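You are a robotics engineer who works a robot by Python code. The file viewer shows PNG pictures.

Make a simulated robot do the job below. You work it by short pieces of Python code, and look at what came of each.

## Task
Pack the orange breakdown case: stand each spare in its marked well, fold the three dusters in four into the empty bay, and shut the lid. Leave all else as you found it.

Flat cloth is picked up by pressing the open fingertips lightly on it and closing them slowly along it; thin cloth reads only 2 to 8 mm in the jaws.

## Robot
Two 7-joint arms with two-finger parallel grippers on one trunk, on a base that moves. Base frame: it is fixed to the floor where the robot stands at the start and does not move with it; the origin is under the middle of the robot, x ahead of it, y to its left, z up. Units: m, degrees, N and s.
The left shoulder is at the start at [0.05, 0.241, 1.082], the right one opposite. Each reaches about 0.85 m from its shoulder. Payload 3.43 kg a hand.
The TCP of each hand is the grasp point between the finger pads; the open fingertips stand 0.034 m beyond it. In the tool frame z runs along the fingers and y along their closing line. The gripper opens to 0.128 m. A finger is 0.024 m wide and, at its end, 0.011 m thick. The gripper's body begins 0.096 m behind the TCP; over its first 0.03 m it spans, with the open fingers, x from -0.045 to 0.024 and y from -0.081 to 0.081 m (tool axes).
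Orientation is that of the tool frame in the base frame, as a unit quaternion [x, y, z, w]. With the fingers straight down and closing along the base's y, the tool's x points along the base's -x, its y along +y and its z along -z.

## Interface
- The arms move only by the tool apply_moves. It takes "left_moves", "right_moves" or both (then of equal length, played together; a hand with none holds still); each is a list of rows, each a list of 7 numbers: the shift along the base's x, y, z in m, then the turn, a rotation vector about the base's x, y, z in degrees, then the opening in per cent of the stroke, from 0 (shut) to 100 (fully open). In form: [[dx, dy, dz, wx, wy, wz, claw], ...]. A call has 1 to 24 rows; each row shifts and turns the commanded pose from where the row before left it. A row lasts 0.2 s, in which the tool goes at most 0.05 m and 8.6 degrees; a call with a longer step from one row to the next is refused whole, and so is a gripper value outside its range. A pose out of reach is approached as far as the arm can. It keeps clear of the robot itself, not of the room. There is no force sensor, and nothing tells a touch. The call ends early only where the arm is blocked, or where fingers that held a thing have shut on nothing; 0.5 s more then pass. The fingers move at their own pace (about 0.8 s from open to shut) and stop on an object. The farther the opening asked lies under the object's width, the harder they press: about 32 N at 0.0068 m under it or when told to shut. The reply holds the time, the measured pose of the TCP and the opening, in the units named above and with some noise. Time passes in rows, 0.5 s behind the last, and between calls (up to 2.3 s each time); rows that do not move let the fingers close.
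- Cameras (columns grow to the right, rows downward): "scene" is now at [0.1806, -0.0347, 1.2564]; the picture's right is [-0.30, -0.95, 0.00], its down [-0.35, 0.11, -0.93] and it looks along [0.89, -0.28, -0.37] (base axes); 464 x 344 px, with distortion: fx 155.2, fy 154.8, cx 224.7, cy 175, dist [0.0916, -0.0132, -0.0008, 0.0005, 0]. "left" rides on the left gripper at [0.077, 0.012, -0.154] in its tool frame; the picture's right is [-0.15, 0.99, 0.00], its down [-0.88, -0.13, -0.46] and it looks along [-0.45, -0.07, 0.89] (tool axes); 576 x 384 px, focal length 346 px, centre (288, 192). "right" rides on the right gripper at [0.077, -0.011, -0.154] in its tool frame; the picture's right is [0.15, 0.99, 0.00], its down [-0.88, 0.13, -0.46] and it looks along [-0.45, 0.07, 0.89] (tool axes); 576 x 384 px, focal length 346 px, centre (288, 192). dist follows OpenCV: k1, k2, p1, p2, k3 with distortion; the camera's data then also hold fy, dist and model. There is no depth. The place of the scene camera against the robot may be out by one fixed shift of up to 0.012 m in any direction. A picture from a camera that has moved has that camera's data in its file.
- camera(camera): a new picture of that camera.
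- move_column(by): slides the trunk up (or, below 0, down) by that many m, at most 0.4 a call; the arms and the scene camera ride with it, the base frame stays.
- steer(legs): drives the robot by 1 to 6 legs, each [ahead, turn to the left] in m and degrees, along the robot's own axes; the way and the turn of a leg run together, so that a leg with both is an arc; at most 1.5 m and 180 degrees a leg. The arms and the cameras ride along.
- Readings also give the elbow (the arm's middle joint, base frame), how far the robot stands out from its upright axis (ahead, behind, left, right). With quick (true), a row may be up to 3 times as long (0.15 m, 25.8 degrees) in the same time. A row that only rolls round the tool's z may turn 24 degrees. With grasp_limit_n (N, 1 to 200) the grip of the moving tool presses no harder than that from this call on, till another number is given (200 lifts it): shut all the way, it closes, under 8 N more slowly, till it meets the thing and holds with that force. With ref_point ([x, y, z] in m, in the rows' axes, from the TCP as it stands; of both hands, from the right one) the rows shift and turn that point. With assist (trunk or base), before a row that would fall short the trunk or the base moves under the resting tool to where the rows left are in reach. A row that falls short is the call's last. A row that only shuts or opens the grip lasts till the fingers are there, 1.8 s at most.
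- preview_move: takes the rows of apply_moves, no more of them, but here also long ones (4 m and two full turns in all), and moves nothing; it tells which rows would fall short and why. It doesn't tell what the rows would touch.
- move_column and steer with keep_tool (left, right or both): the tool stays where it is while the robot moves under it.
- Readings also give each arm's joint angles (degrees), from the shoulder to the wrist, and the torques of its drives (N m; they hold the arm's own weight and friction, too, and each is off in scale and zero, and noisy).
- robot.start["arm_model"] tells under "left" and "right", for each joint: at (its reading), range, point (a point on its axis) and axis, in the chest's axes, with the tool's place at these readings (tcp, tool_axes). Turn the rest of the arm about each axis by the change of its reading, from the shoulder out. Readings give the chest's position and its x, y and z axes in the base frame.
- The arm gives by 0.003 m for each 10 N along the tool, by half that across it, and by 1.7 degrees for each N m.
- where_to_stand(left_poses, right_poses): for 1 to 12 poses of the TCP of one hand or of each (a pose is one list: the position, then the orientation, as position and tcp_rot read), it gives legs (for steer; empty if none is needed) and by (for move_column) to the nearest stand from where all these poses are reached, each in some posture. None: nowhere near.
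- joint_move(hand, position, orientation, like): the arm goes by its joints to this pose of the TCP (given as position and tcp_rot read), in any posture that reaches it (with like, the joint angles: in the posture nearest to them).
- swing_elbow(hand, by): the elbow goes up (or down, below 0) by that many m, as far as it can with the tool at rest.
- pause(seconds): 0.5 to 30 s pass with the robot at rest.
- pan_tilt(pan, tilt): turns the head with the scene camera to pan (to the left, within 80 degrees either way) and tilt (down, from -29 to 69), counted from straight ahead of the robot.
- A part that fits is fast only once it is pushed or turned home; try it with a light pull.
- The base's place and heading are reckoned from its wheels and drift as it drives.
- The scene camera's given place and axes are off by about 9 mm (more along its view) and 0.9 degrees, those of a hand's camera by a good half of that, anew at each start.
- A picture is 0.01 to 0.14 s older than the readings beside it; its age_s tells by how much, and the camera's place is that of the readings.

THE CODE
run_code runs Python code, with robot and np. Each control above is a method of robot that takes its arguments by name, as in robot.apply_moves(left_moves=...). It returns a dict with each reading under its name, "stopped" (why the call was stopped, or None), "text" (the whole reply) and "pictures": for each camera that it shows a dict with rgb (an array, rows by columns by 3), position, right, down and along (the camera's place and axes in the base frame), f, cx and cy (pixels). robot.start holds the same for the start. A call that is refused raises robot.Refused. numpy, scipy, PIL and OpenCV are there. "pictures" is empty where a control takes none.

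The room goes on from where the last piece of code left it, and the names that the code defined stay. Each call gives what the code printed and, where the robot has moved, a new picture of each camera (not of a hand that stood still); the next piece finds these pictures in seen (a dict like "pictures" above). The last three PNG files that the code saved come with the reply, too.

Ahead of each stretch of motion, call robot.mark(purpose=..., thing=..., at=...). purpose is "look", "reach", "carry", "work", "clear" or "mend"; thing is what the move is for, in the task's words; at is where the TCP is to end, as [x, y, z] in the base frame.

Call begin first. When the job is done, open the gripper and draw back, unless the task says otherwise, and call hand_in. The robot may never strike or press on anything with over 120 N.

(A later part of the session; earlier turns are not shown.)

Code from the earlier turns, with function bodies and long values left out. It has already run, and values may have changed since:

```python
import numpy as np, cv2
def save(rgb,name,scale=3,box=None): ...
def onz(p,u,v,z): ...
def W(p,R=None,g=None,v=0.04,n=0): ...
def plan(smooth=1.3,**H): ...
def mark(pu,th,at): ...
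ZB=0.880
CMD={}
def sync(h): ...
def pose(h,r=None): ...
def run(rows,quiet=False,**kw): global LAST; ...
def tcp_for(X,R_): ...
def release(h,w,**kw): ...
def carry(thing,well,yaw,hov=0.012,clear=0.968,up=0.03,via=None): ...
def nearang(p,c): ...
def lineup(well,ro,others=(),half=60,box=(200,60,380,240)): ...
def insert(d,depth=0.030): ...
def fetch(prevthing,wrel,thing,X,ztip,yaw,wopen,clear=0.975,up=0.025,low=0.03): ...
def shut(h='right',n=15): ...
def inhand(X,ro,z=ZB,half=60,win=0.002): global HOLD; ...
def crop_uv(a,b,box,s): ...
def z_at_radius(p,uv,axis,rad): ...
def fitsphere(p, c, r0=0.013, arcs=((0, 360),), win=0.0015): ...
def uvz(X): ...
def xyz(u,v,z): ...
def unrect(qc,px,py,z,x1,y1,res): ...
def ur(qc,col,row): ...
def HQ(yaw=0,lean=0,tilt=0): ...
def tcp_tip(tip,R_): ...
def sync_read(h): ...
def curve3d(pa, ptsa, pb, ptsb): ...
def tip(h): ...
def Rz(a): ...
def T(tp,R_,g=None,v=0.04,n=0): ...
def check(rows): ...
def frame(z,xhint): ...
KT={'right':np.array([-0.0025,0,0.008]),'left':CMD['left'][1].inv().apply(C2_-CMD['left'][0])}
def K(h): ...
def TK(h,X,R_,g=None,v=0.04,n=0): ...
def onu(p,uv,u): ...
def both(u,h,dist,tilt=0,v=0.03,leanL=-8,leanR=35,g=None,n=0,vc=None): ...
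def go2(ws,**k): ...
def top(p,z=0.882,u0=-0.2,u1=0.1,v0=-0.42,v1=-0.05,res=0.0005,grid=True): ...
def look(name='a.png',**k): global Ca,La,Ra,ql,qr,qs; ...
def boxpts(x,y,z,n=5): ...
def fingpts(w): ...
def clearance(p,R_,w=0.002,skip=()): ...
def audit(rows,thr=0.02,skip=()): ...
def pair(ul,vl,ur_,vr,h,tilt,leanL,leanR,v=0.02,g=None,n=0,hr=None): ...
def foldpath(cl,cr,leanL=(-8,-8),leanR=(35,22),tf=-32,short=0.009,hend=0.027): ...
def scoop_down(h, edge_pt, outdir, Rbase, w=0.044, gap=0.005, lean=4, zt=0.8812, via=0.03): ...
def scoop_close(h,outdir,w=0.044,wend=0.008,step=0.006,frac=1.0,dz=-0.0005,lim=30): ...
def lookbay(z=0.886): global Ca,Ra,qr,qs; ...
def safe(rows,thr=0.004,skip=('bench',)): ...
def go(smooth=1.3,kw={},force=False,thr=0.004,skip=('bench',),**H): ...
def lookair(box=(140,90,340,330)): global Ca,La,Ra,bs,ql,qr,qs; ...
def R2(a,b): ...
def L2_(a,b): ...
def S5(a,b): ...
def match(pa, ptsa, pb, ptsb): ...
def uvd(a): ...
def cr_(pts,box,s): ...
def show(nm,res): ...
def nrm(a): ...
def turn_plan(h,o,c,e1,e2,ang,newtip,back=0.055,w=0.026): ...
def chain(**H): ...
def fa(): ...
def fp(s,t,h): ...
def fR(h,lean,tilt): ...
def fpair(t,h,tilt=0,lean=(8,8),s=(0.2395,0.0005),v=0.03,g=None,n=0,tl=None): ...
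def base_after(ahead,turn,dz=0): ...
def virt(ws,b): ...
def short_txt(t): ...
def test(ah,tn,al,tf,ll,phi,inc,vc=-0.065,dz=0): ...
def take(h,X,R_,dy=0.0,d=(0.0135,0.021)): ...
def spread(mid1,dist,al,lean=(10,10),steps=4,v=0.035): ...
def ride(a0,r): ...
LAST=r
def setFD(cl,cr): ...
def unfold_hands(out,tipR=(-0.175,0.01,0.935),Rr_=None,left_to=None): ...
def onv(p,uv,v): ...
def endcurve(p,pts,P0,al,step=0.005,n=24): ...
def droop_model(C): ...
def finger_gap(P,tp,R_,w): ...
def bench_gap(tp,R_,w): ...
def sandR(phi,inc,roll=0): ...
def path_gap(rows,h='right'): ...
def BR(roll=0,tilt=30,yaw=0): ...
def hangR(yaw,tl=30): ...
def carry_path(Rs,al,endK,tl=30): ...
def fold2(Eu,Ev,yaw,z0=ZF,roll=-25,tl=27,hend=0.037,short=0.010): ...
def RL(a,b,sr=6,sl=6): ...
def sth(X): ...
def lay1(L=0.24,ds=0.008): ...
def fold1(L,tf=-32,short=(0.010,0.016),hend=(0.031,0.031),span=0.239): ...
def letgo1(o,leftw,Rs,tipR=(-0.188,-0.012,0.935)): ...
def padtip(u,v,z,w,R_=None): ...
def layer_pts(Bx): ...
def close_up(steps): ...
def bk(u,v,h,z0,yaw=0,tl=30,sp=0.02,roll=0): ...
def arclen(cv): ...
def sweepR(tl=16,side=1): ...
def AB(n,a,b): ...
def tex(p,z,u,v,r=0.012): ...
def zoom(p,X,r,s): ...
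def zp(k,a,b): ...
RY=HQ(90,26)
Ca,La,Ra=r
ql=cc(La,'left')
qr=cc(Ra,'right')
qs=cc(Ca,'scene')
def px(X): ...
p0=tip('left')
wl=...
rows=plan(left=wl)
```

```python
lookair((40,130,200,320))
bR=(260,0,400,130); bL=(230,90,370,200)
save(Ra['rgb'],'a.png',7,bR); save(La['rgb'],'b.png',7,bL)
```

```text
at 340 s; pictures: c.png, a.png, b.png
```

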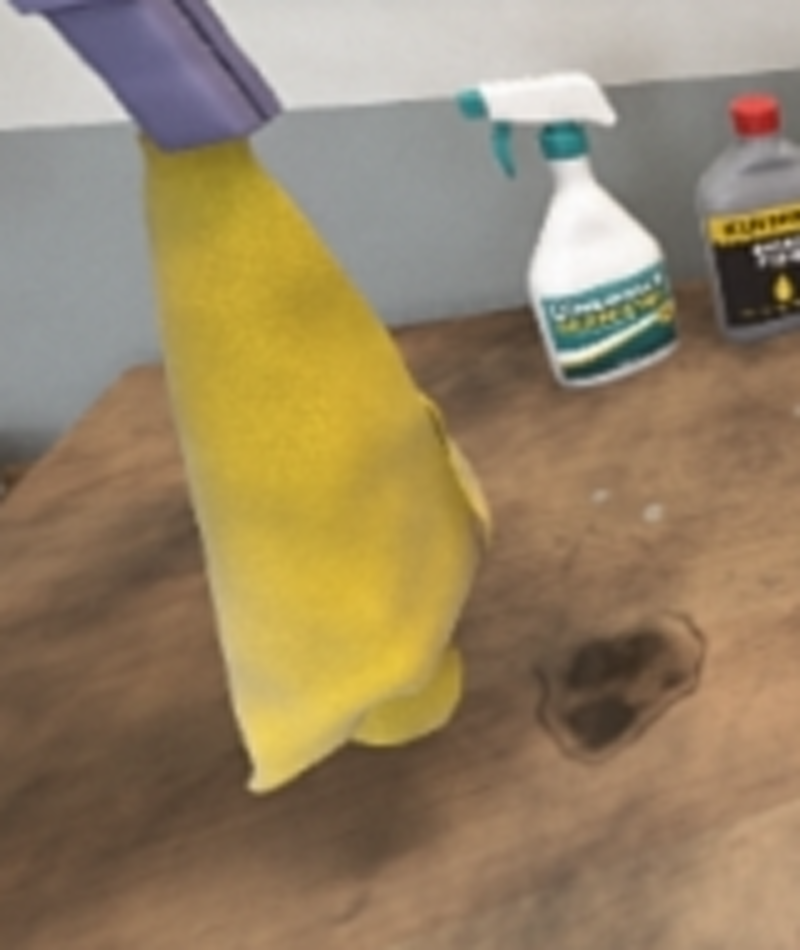

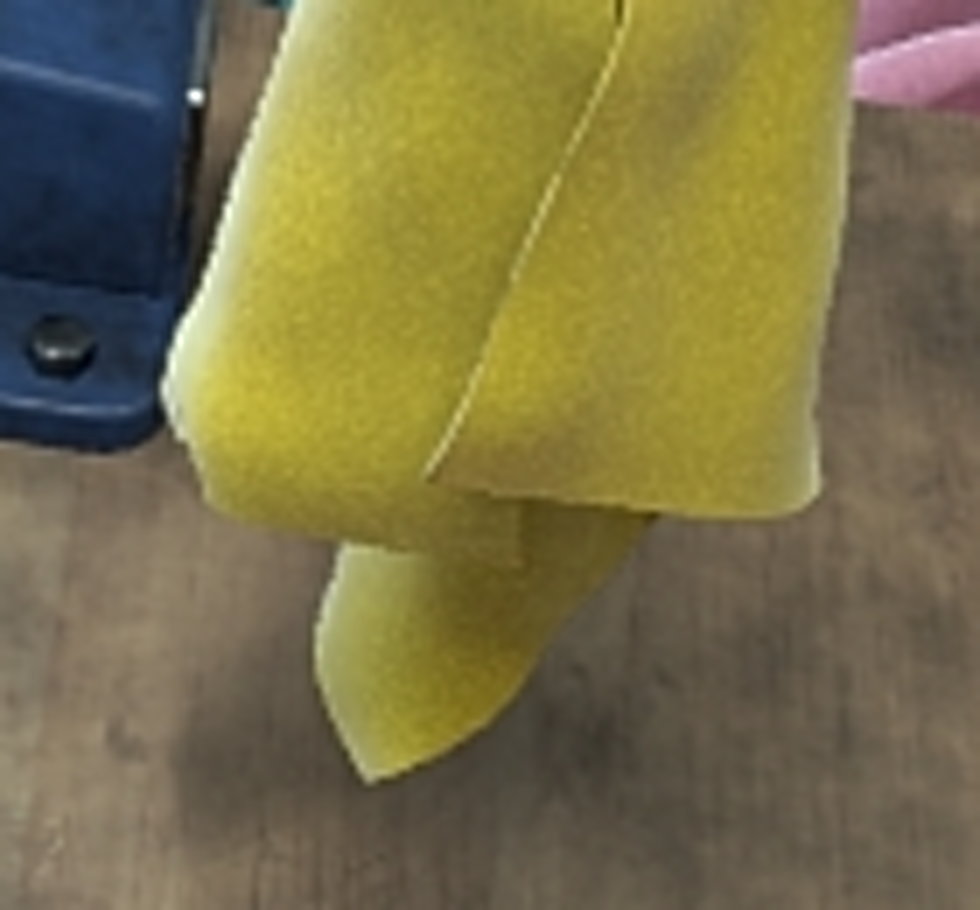

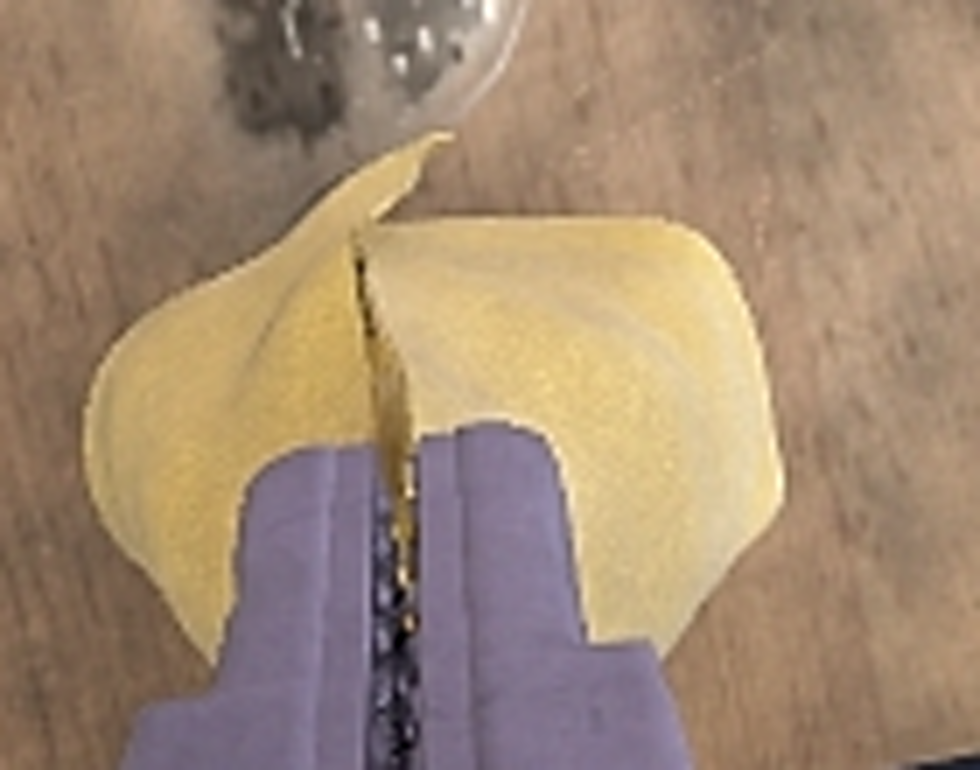

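```python
def avg(cam,n=8):
    ps=[robot.camera(camera=cam)['pictures'][cam] for _ in range(n)]
    return np.mean([p['rgb'].astype(float) for p in ps],0).round().astype(np.uint8), ps[-1]
A_,pL=avg('left'); B_,pS=avg('scene')
save(A_,'a.png',12,(255,105,325,195)); save(B_,'b.png',12,(50,130,130,210))
cA=RL((428,478),(450,135),7,7)
RL((620,30),(362,230),7,7)
print(np.round(uvz(tip('left')),4))
```

```text
[ 0.0073 -0.2643  1.0391] 0.8
[ 0.019  -0.2696  1.115 ] 1.1
[ 0.01 -0.29  1.24]
at 341 s; pictures: a.png, b.png
```

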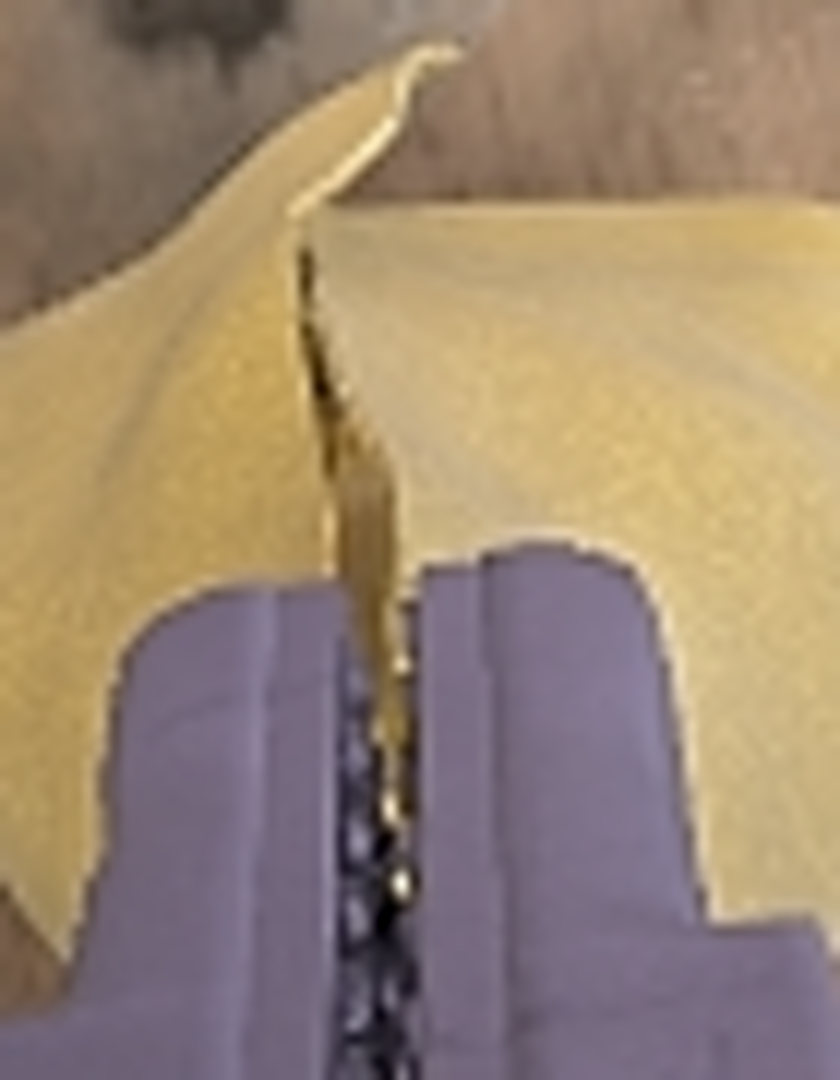

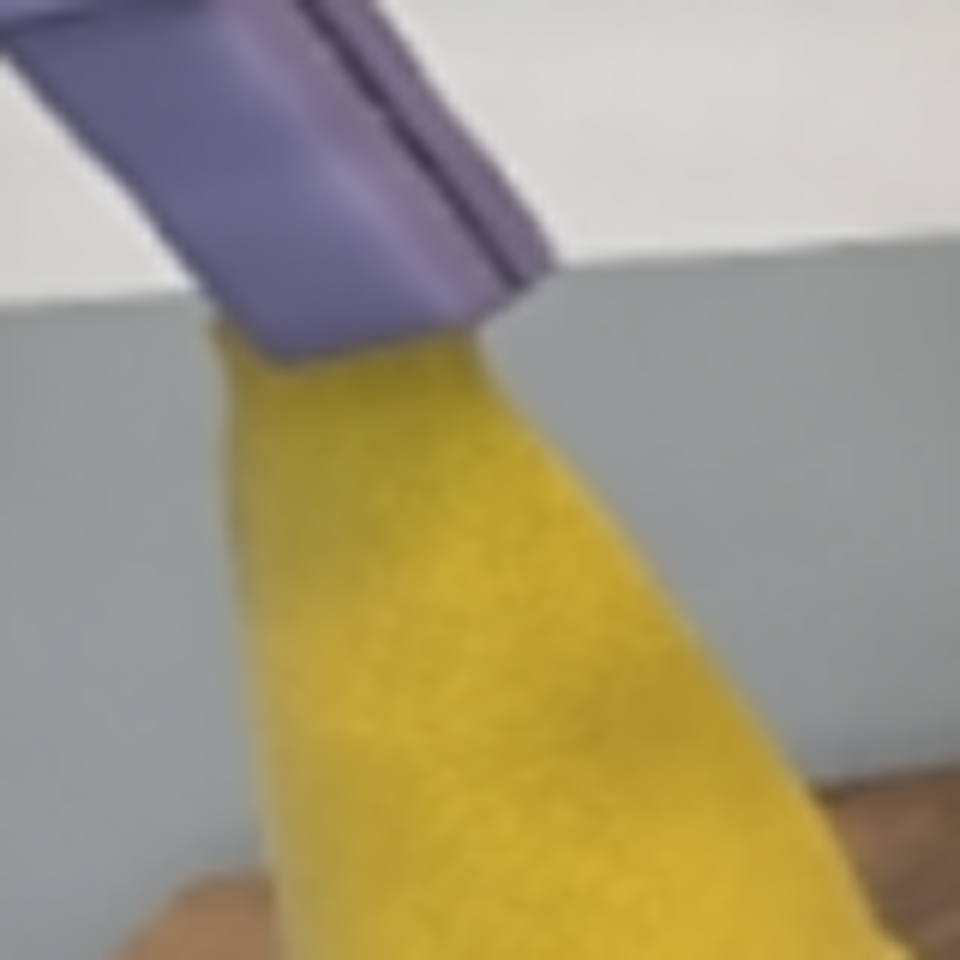

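```python
print(LAST["left joints allow a turn about the tool's z of"])
am=robot.start['arm_model']['left']
print(am.keys() if isinstance(am,dict) else type(am))
try:
    for j in am['joints']: print(j['range'])
except Exception as e: print(am)
print(type(RY), W(np.zeros(3)), CMD['left'])
import dis,io
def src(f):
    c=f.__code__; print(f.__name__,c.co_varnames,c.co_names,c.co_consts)
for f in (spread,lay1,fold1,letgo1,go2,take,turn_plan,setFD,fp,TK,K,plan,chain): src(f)
for v in (-0.27,-0.28,-0.29,-0.30):
    X=onv(qr,crop_uv(522,568,bR,7),v); print(np.round(uvz(X),4), round(np.linalg.norm(X-tip('left')),4))
```

```text
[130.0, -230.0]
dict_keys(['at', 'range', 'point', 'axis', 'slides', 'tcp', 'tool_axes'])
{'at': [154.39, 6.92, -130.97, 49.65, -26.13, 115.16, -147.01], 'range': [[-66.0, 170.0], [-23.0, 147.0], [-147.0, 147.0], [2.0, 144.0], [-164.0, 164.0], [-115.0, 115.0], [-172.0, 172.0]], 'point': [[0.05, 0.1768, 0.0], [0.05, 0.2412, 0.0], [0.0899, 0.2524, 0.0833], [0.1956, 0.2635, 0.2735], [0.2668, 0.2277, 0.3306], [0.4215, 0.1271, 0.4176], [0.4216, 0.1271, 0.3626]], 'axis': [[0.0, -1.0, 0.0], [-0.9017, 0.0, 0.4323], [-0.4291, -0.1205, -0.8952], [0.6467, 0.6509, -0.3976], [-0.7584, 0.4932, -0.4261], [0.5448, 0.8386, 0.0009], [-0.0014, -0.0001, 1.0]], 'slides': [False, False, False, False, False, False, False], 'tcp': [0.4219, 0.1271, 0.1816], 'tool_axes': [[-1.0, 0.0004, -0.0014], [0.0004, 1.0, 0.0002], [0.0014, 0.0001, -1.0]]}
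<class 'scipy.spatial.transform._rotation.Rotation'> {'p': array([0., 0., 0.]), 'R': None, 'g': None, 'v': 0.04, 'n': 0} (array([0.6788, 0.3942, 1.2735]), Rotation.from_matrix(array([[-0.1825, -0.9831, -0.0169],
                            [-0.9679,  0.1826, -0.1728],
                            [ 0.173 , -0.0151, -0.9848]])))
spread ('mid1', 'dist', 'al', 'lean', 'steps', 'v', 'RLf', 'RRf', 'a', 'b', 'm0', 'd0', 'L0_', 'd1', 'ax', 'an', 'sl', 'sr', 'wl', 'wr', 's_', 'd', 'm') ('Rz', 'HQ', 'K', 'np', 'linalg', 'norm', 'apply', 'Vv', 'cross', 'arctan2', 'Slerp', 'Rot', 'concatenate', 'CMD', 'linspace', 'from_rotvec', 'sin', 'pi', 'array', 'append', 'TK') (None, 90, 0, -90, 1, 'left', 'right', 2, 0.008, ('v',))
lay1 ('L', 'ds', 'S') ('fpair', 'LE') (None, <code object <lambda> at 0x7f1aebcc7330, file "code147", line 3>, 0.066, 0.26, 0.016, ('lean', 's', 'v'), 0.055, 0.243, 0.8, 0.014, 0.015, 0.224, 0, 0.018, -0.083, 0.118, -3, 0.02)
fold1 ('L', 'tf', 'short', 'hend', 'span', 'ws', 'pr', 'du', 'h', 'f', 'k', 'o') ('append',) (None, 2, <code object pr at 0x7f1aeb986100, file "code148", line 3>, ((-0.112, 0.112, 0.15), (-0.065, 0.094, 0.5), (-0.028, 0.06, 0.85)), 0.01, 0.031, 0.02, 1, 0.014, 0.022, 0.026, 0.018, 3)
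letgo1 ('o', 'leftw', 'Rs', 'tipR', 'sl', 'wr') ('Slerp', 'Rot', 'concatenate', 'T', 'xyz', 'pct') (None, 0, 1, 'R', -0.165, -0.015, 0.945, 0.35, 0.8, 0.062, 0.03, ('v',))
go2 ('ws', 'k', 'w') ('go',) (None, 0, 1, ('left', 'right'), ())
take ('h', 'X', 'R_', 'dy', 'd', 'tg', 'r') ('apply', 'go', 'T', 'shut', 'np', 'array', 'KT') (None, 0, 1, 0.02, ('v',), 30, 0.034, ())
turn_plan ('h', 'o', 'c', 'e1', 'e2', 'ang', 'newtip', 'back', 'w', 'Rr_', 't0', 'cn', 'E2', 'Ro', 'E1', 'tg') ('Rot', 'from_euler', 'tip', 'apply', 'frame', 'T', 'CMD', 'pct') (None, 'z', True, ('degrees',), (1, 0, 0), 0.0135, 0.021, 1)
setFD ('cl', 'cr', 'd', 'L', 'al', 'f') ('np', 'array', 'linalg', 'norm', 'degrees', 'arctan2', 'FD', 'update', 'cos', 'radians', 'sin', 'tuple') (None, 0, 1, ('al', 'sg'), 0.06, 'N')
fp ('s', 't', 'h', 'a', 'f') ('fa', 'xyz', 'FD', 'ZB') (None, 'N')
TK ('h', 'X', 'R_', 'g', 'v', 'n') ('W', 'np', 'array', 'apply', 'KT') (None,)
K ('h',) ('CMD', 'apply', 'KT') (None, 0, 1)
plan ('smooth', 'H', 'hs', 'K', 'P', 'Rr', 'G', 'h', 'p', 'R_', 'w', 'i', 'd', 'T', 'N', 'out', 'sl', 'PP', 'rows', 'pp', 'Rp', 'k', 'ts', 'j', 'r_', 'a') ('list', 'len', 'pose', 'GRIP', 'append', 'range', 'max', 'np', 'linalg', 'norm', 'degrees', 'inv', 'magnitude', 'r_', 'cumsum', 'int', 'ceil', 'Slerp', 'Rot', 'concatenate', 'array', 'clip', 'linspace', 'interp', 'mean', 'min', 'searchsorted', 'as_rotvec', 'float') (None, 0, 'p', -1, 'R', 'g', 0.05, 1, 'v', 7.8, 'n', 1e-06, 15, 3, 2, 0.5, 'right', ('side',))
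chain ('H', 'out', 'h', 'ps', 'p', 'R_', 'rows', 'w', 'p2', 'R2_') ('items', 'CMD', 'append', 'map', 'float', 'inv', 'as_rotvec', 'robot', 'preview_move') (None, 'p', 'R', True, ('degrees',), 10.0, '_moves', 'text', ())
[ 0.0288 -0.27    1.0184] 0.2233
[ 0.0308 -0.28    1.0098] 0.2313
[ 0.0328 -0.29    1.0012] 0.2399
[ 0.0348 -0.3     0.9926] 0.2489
at 341 s; pictures: none, as the robot has not moved
```

```python
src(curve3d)
pa=cr_([(428,478),(475,488),(520,495),(620,508),(720,517),(790,513)],bR,7)
pb=cr_([(452,135),(420,135),(340,180),(280,235),(200,285),(120,330),(88,400),(88,480)],bL,7)
try:
    C=curve3d(qr,pa,ql,pb); print(np.round([uvz(c) if len(c)==3 else c for c in C],4))
except Exception as e: print(e, C)
pa=cr_([(428,478),(465,400),(515,275),(560,170),(620,30)],bR,7)
pb=cr_([(452,135),(425,150),(415,180),(370,220),(355,235),(358,290)],bL,7)
C=curve3d(qr,pa,ql,pb); print(np.round([uvz(c) if len(c)==3 else c for c in C],4))
print(np.round(uvd(np.array([0,0,1.])),3), Rz(10).apply(xyz(1,0,0)-xyz(0,0,0))@(xyz(0,1,0)-xyz(0,0,0)))
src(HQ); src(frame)
```

```text
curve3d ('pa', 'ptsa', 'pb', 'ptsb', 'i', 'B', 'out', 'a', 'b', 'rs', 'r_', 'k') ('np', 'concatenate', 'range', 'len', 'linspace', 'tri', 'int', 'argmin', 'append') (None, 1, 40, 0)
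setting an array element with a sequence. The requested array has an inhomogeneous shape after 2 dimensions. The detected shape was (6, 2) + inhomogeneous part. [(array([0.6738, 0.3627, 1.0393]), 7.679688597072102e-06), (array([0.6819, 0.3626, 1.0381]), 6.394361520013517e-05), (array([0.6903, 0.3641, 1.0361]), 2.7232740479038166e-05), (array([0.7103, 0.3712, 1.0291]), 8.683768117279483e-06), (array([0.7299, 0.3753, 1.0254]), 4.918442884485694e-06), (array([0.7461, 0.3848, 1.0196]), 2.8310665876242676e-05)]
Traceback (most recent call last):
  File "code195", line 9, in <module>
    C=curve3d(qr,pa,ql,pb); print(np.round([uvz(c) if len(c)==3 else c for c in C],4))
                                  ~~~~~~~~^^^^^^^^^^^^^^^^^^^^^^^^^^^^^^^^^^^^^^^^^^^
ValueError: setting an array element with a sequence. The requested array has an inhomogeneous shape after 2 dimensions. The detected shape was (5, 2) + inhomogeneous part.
at 341 s; pictures: none, as the robot has not moved
```

```python
print(np.round([uvz(c[0]) for c in C],4))
C1=C
pa=cr_([(428,478),(475,488),(520,495),(620,508),(720,517),(790,513)],bR,7)
pb=cr_([(452,135),(420,135),(340,180),(280,235),(200,285),(120,330),(88,400),(88,480)],bL,7)
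C2=curve3d(qr,pa,ql,pb); print(np.round([uvz(c[0]) for c in C2],4))
print(Rz(10).apply(xyz(1,0,0)-xyz(0,0,0))@(xyz(0,1,0)-xyz(0,0,0)))
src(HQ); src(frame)
print(np.round([uvd(HQ(-90,58).apply(e)) for e in np.eye(3)],3))
print(np.round([uvd(HQ(-90,-10).apply(e)) for e in np.eye(3)],3))
print(np.round([uvd(HQ(90,-10).apply(e)) for e in np.eye(3)],3))
```

```text
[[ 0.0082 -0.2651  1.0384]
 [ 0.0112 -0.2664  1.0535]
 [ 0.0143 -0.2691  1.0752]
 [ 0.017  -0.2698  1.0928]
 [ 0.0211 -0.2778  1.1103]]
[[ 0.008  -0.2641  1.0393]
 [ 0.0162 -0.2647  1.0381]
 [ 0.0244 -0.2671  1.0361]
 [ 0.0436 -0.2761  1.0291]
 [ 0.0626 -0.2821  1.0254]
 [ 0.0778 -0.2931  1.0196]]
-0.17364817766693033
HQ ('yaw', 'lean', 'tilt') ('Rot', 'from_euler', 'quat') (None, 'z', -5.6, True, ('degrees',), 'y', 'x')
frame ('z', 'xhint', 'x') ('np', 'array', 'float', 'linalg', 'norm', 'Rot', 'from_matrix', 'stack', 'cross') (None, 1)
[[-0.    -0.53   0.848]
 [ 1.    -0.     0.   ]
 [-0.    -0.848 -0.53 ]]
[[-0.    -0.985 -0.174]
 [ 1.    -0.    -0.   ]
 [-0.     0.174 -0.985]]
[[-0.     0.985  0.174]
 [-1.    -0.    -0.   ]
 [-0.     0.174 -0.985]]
at 341 s; pictures: none, as the robot has not moved
```

```python
cA=xyz(0.0078,-0.2642,1.0391)
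dv=lambda u,v,z: xyz(u,v,z)-xyz(0,0,0)
e2=nrm(dv(0.94,-0.24,-0.23)); e1=nrm(dv(0.2,-0.1,0.97))
H_,cn,Ro=turn_plan('left','right',cA,e1,e2,66,xyz(-0.01,-0.27,1.255),back=0.06,w=0.026)
print(np.round(uvz(cn),4)); print(np.round([uvd(Ro.apply(e)) for e in np.eye(3)],3))
rows=plan(**H_); print(check(rows)); audit(rows,thr=0.04)
print({h:[(np.round(uvz(w['p']),3),w['g'],w['v']) for w in H_[h]] for h in H_})
```

```text
[ 0.0127 -0.2575  1.0541]
[[-0.008 -0.235  0.972]
 [ 0.986  0.157  0.046]
 [ 0.164 -0.959 -0.231]]
every row is in reach
left 10 {}
right 10 {}
{'left': [(array([-0.015, -0.272,  1.288]), None, 0.04)], 'right': [(array([ 0.001, -0.191,  1.084]), 20.3125, 0.04)]}
at 341 s; pictures: scene
```

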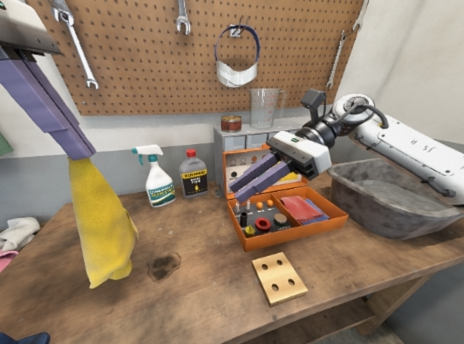

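```python
H_,cn,Ro=turn_plan('left','right',cA,e1,e2,66,xyz(-0.01,-0.27,1.255),back=0.068,w=0.023)
H_['left'][0]['n']=12
mark('reach','yellow duster second corner',H_['right'][0]['p'])
go(**H_)
```

```text
left t 343.8 N 14 [0.6512 0.3731 1.2901] err [-0.1 -0.2  1.6] w 0.0019 q [151.5, 34.6, -115.6, 86.2, -48.6, 98.8, 30.0] cz 1.1916
right t 343.8 N 14 [0.6593 0.283  1.0849] err [ 2.1  0.1 -1. ] w 0.0231 q [61.9, 24.1, -60.7, 92.8, -64.2, 46.3, -53.1] cz 1.1916
at 344 s; pictures: scene, right, left
```

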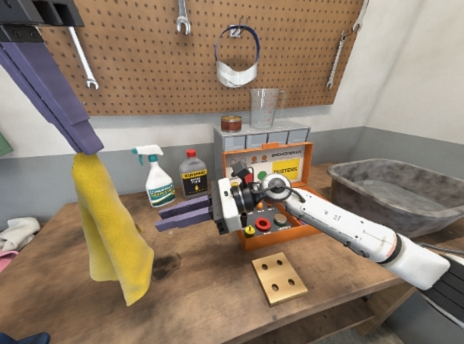

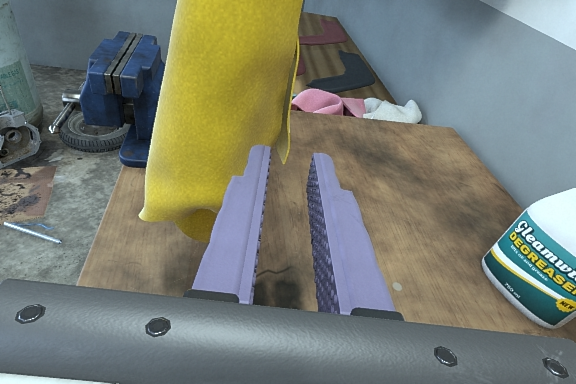

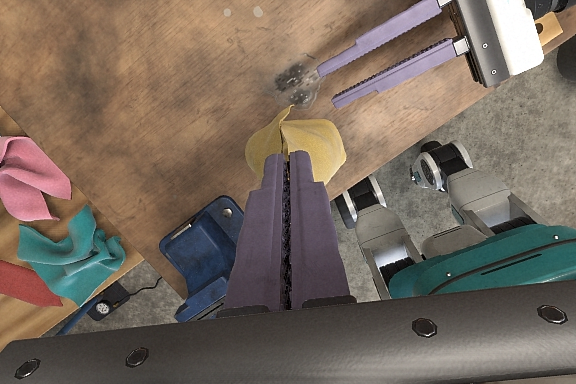

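```python
lookair((60,120,240,320))
```

```text
at 345 s; pictures: a.png, b.png, c.png
```

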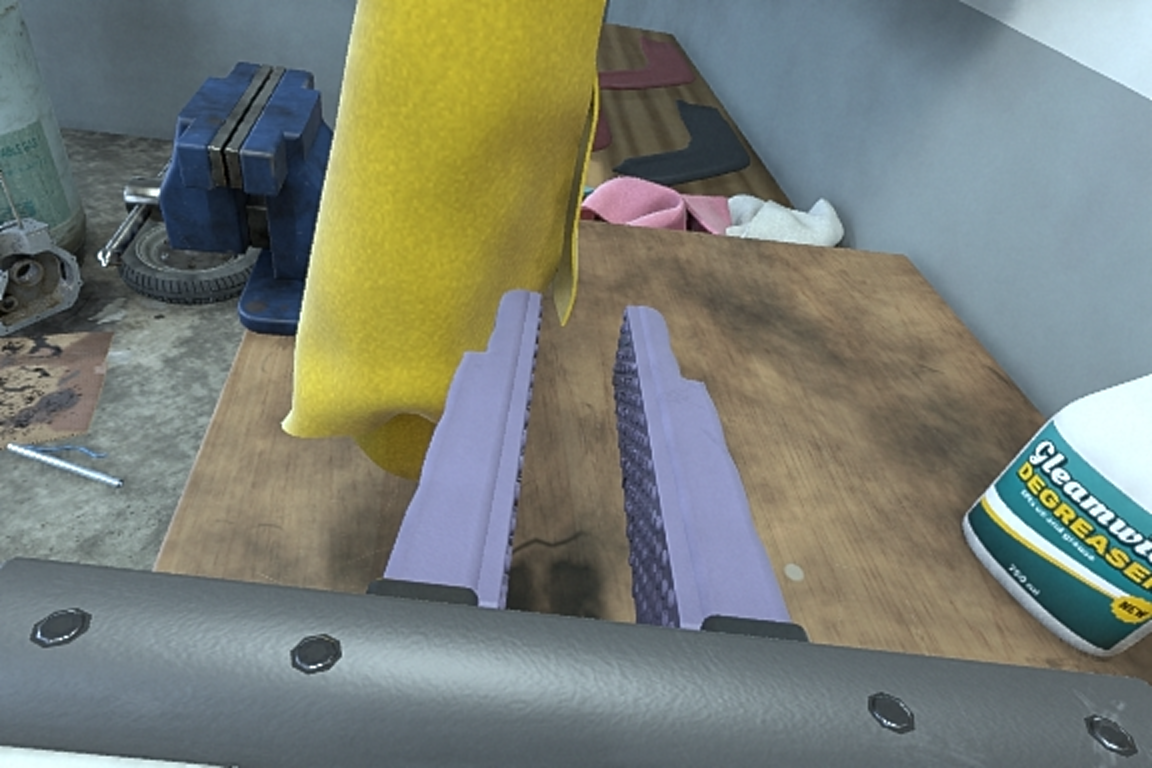

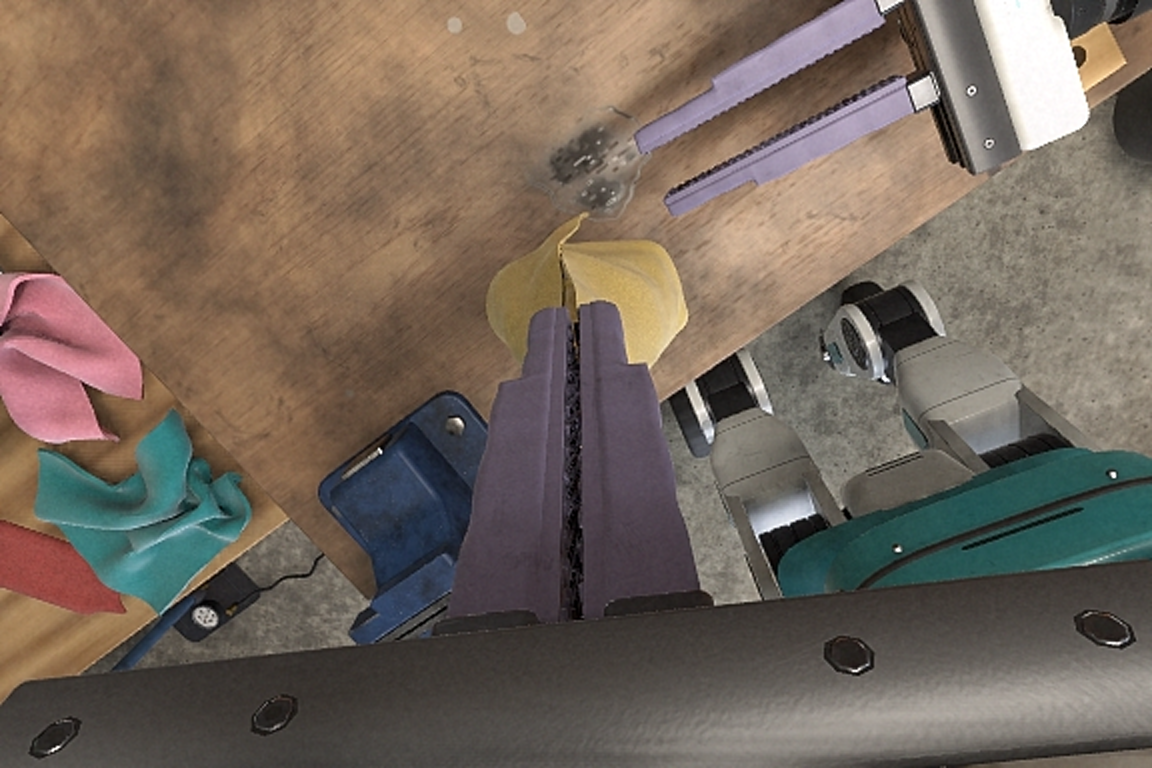

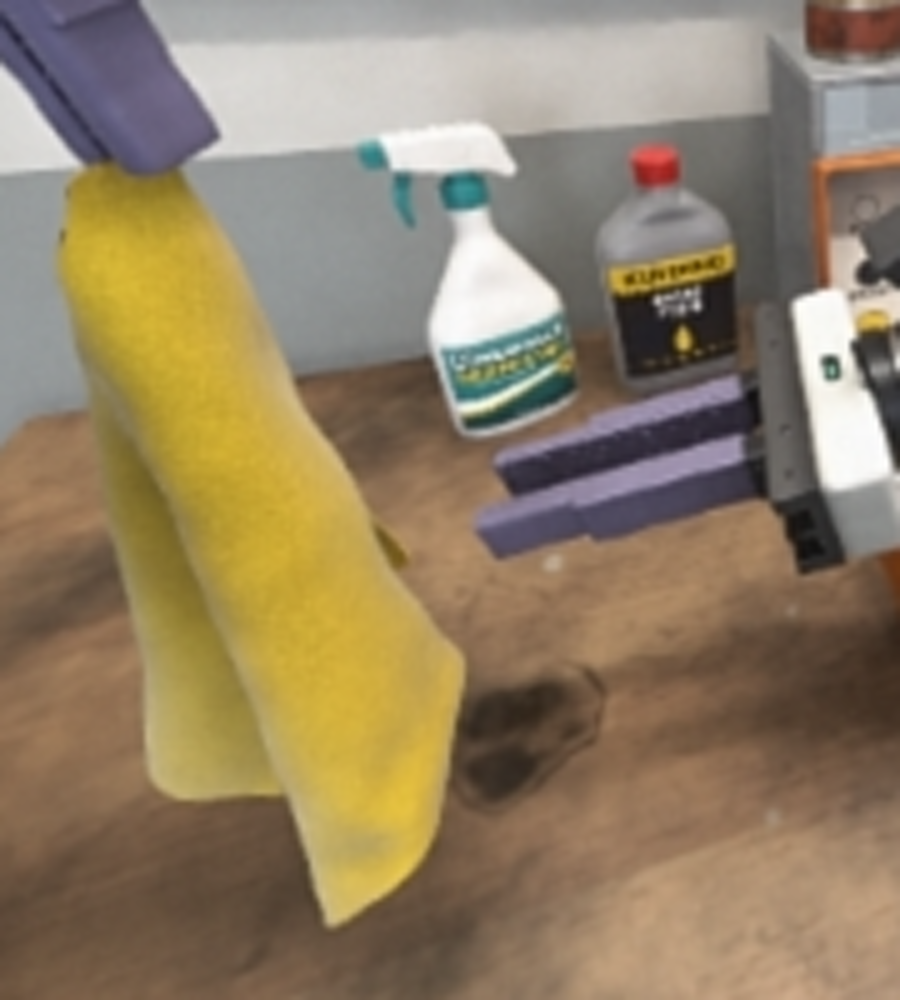

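```python
lookair((60,120,240,320))
bR=(240,80,340,190); bL=(250,60,360,150)
save(Ra['rgb'],'a.png',9,bR); save(La['rgb'],'b.png',9,bL)
```

```text
at 346 s; pictures: c.png, a.png, b.png
```

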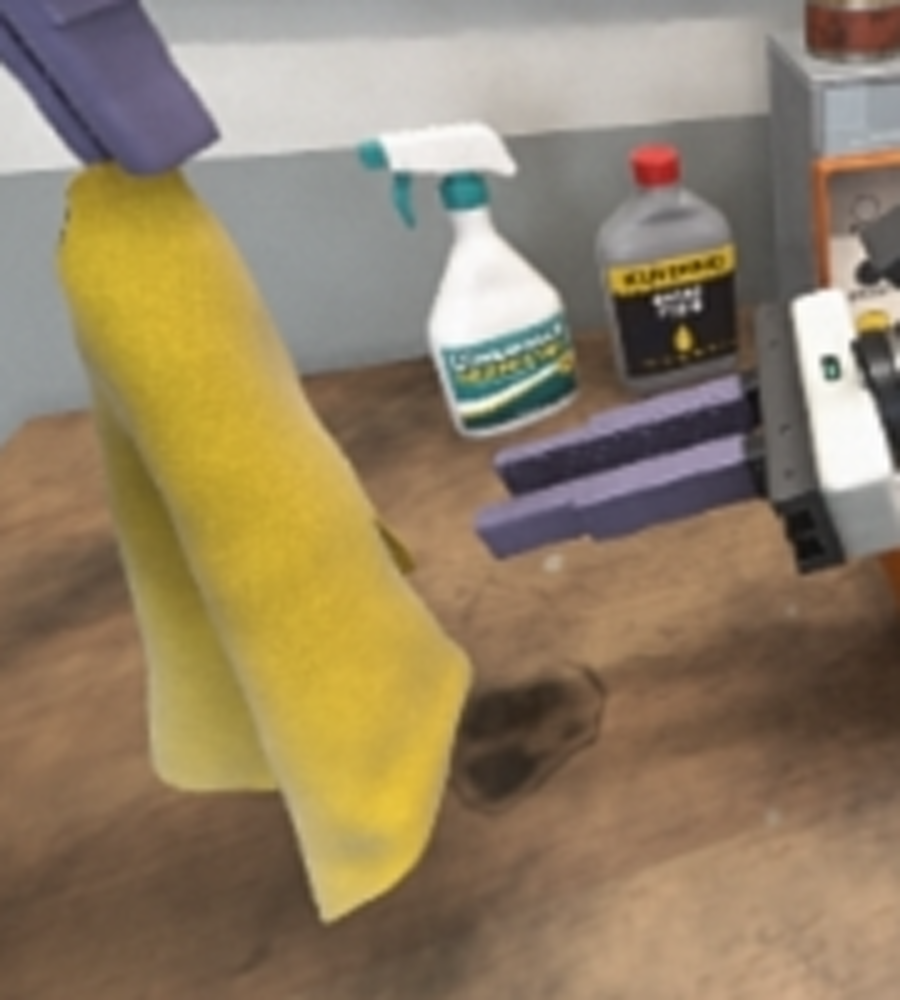

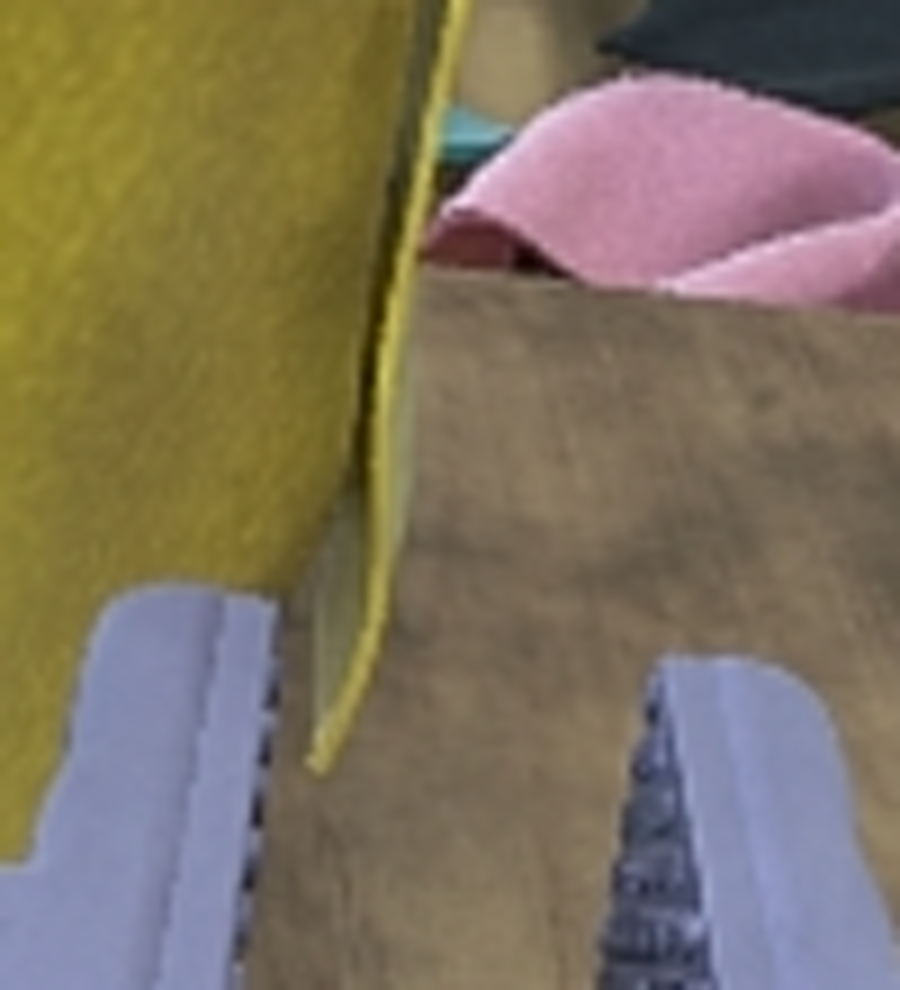

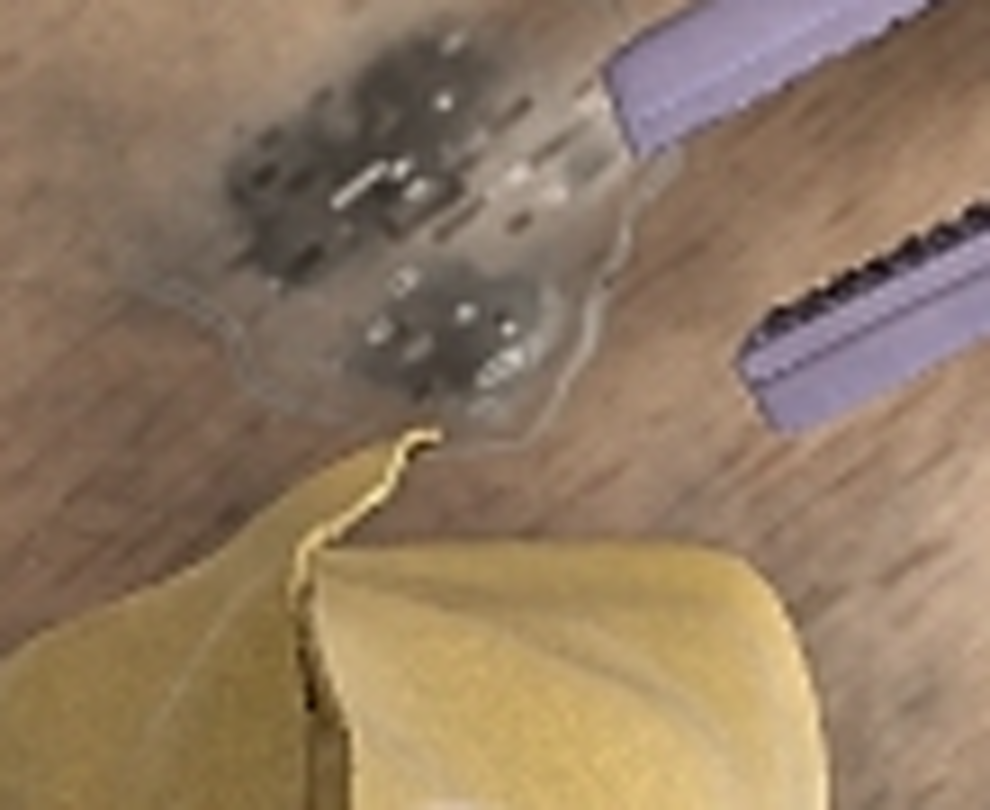

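```python
X1=RL((316,768),(440,435),9,9)
X2=RL((382,742),(385,425),9,9)
X=(X1+X2)/2
print(np.round(Ro.inv().apply(X-tip('right')),4))
mark('reach','yellow duster second corner',X-0.013*Ro.apply([0,0,1])+0.0135*Ro.apply([1,0,0]))
take('right',X,Ro,dy=0.003)
print(KT)
```

```text
[ 0.0085 -0.2513  1.0515] 0.7
[ 0.0141 -0.256   1.0511] 0.3
[-0.0171 -0.0009  0.0438]
right t 347.1 N 5 [0.6778 0.3424 1.0664] err [ 2.1  0.1 -1.1] w 0.0231 q [62.4, 14.9, -64.7, 86.4, -68.4, 42.0, -52.4] cz 1.1916
right t 347.9 N 1 [0.6774 0.3424 1.0667] err [ 1.7  0.1 -0.8] w 0.0019 q [62.5, 15.2, -65.0, 87.1, -69.0, 41.2, -51.5] cz 1.1916
{'right': array([-0.0135,  0.    ,  0.013 ]), 'left': array([-0.003 ,  0.    ,  0.0316])}
at 348 s; pictures: scene, right
```

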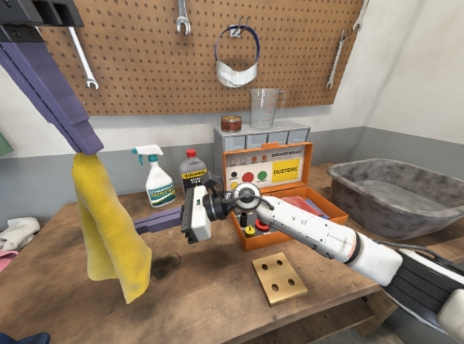

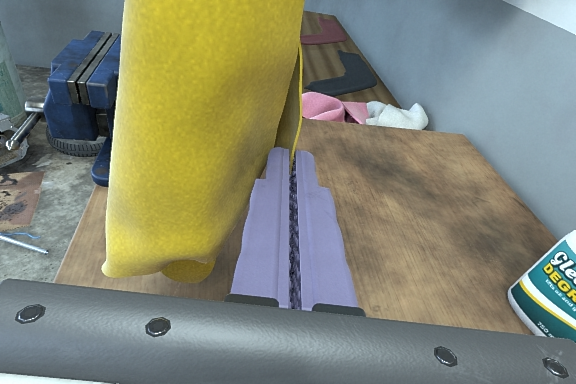

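```python
from scipy.spatial.transform import Slerp, Rotation as Rot
print(LAST['trunk travel left (down, up)'])
KT['left']=np.array([0,0,0.034])
def swap_path(endR,RRf,RLf,th1=60,d=0.188,az=0):
    a,b=K('left'),K('right'); m0=(a+b)/2
    d0=b-a; D0=np.linalg.norm(d0)
    ev=Rz(az).apply(dv(0,1,0))
    dirf=ev*np.cos(np.radians(th1))+np.array([0,0,np.sin(np.radians(th1))])
    m1=endR-dirf*d/2
    sl=Slerp([0,1],Rot.concatenate([CMD['left'][1],RLf])); sr=Slerp([0,1],Rot.concatenate([CMD['right'][1],RRf]))
    th0=-np.degrees(np.arcsin(-d0[2]/D0)); h0=nrm(d0*[1,1,0])
    wl,wr=[],[]
    for s in (0.2,0.4,0.6,0.8,1.0):
        th=np.radians(th0+(th1-th0)*s)
        hh=nrm(h0*max(0,1-s*2.5)+ev*min(1,s*2.5))
        dd=(hh*np.cos(th)+np.array([0,0,np.sin(th)]))*(d+(D0-d)*max(0,1-s*4))
        m=m0+(m1-m0)*s+np.array([0,0,0.015*np.sin(np.pi*s)])
        wl.append(TK('left',m-dd/2,sl(s),v=.03)); wr.append(TK('right',m+dd/2,sr(s),v=.03))
    return wl,wr
for lean,pos in ((-10,(-0.05,-0.12,1.27)),(-20,(-0.07,-0.10,1.27)),(-28,(-0.09,-0.08,1.26))):
    wl,wr=swap_path(xyz(*pos),HQ(-90,lean),HQ(90,-55))
    rows=plan(left=wl,right=wr)
    print(lean,{h:len(r) for h,r in rows.items()})
    print(chain(left=wl,right=wr))
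```

```text
[-0.363, 0.038]
-10 {'left': 13, 'right': 13}
right hand would fall short: row 5 (row 5: the arm would meet the robot's body; short by 0.007 m and 4.0 degrees; no clear posture reaches the last pose from here; it does with the base 0.1 m ahead and 0.0 to the left; it does with the tool turned by [9.0, -11.0, 2.0] degrees about the base axes; with assist the robot looks for a place from which the rows are in reach)
-20 {'left': 14, 'right': 14}
right hand would fall short: row 5 (row 5: the arm would meet the robot's body; short by 0.006 m and 4.0 degrees; no clear posture reaches the last pose from here; it does with the base 0.1 m ahead and 0.0 to the left; it does with the tool turned by [15.0, -2.0, 0.0] degrees about the base axes; with assist the robot looks for a place from which the rows are in reach)
-28 {'left': 15, 'right': 15}
every row is in reach
at 349 s; pictures: scene
```

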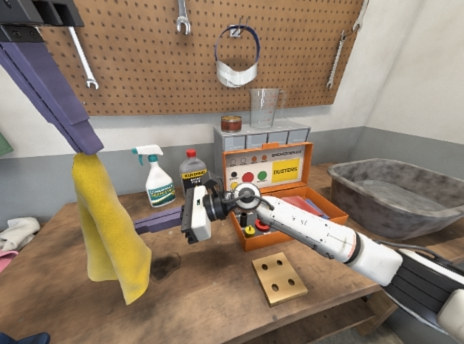

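```python
for lean,yaw,pos in ((-15,-90,(-0.08,-0.10,1.25)),(-22,-90,(-0.09,-0.09,1.245)),(-22,-75,(-0.08,-0.09,1.245)),(-30,-80,(-0.10,-0.08,1.245)),(-30,-90,(-0.10,-0.07,1.245))):
    RRf=Rz(yaw+90)*HQ(-90,lean)
    wl,wr=swap_path(xyz(*pos),RRf,HQ(90,-55))
    rows=plan(left=wl,right=wr)
    print(lean,yaw,pos,len(rows['left'])); print(check(rows))
audit(rows,thr=0.05)
```

```text
-15 -90 (-0.08, -0.1, 1.25) 14
every row is in reach
-22 -90 (-0.09, -0.09, 1.245) 15
every row is in reach
-22 -75 (-0.08, -0.09, 1.245) 15
every row is in reach
-30 -80 (-0.1, -0.08, 1.245) 16
every row is in reach
-30 -90 (-0.1, -0.07, 1.245) 16
every row is in reach
left 16 {}
right 16 {}
at 349 s; pictures: scene
```

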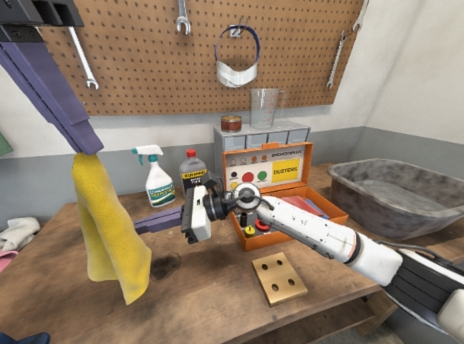

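```python
RRf=Rz(8)*HQ(-90,-22)
wl,wr=swap_path(xyz(-0.072,-0.09,1.25),RRf,HQ(90,-55),th1=52)
rows=plan(left=wl,right=wr); msg=check(rows); print(msg)
if 'every row' in str(msg):
    mark('mend','yellow duster: hand over to untwist the first corner',wr[-1]['p'])
    go(left=wl,right=wr)
    lookair((100,110,300,330))
```

```text
every row is in reach
left t 352.5 N 15 [0.5903 0.3399 1.1231] err [-0.8 -0.3  1.7] w 0.0019 q [123.3, 78.8, -111.9, 127.1, -46.0, 48.3, -40.7] cz 1.1914
right t 352.5 N 15 [0.5785 0.215  1.256 ] err [ 2.1  0.3 -1. ] w 0.0019 q [137.6, -11.4, -101.2, 57.0, -56.3, 115.1, -47.7] cz 1.1914
at 353 s; pictures: scene, right, left, a.png, b.png, c.png
```

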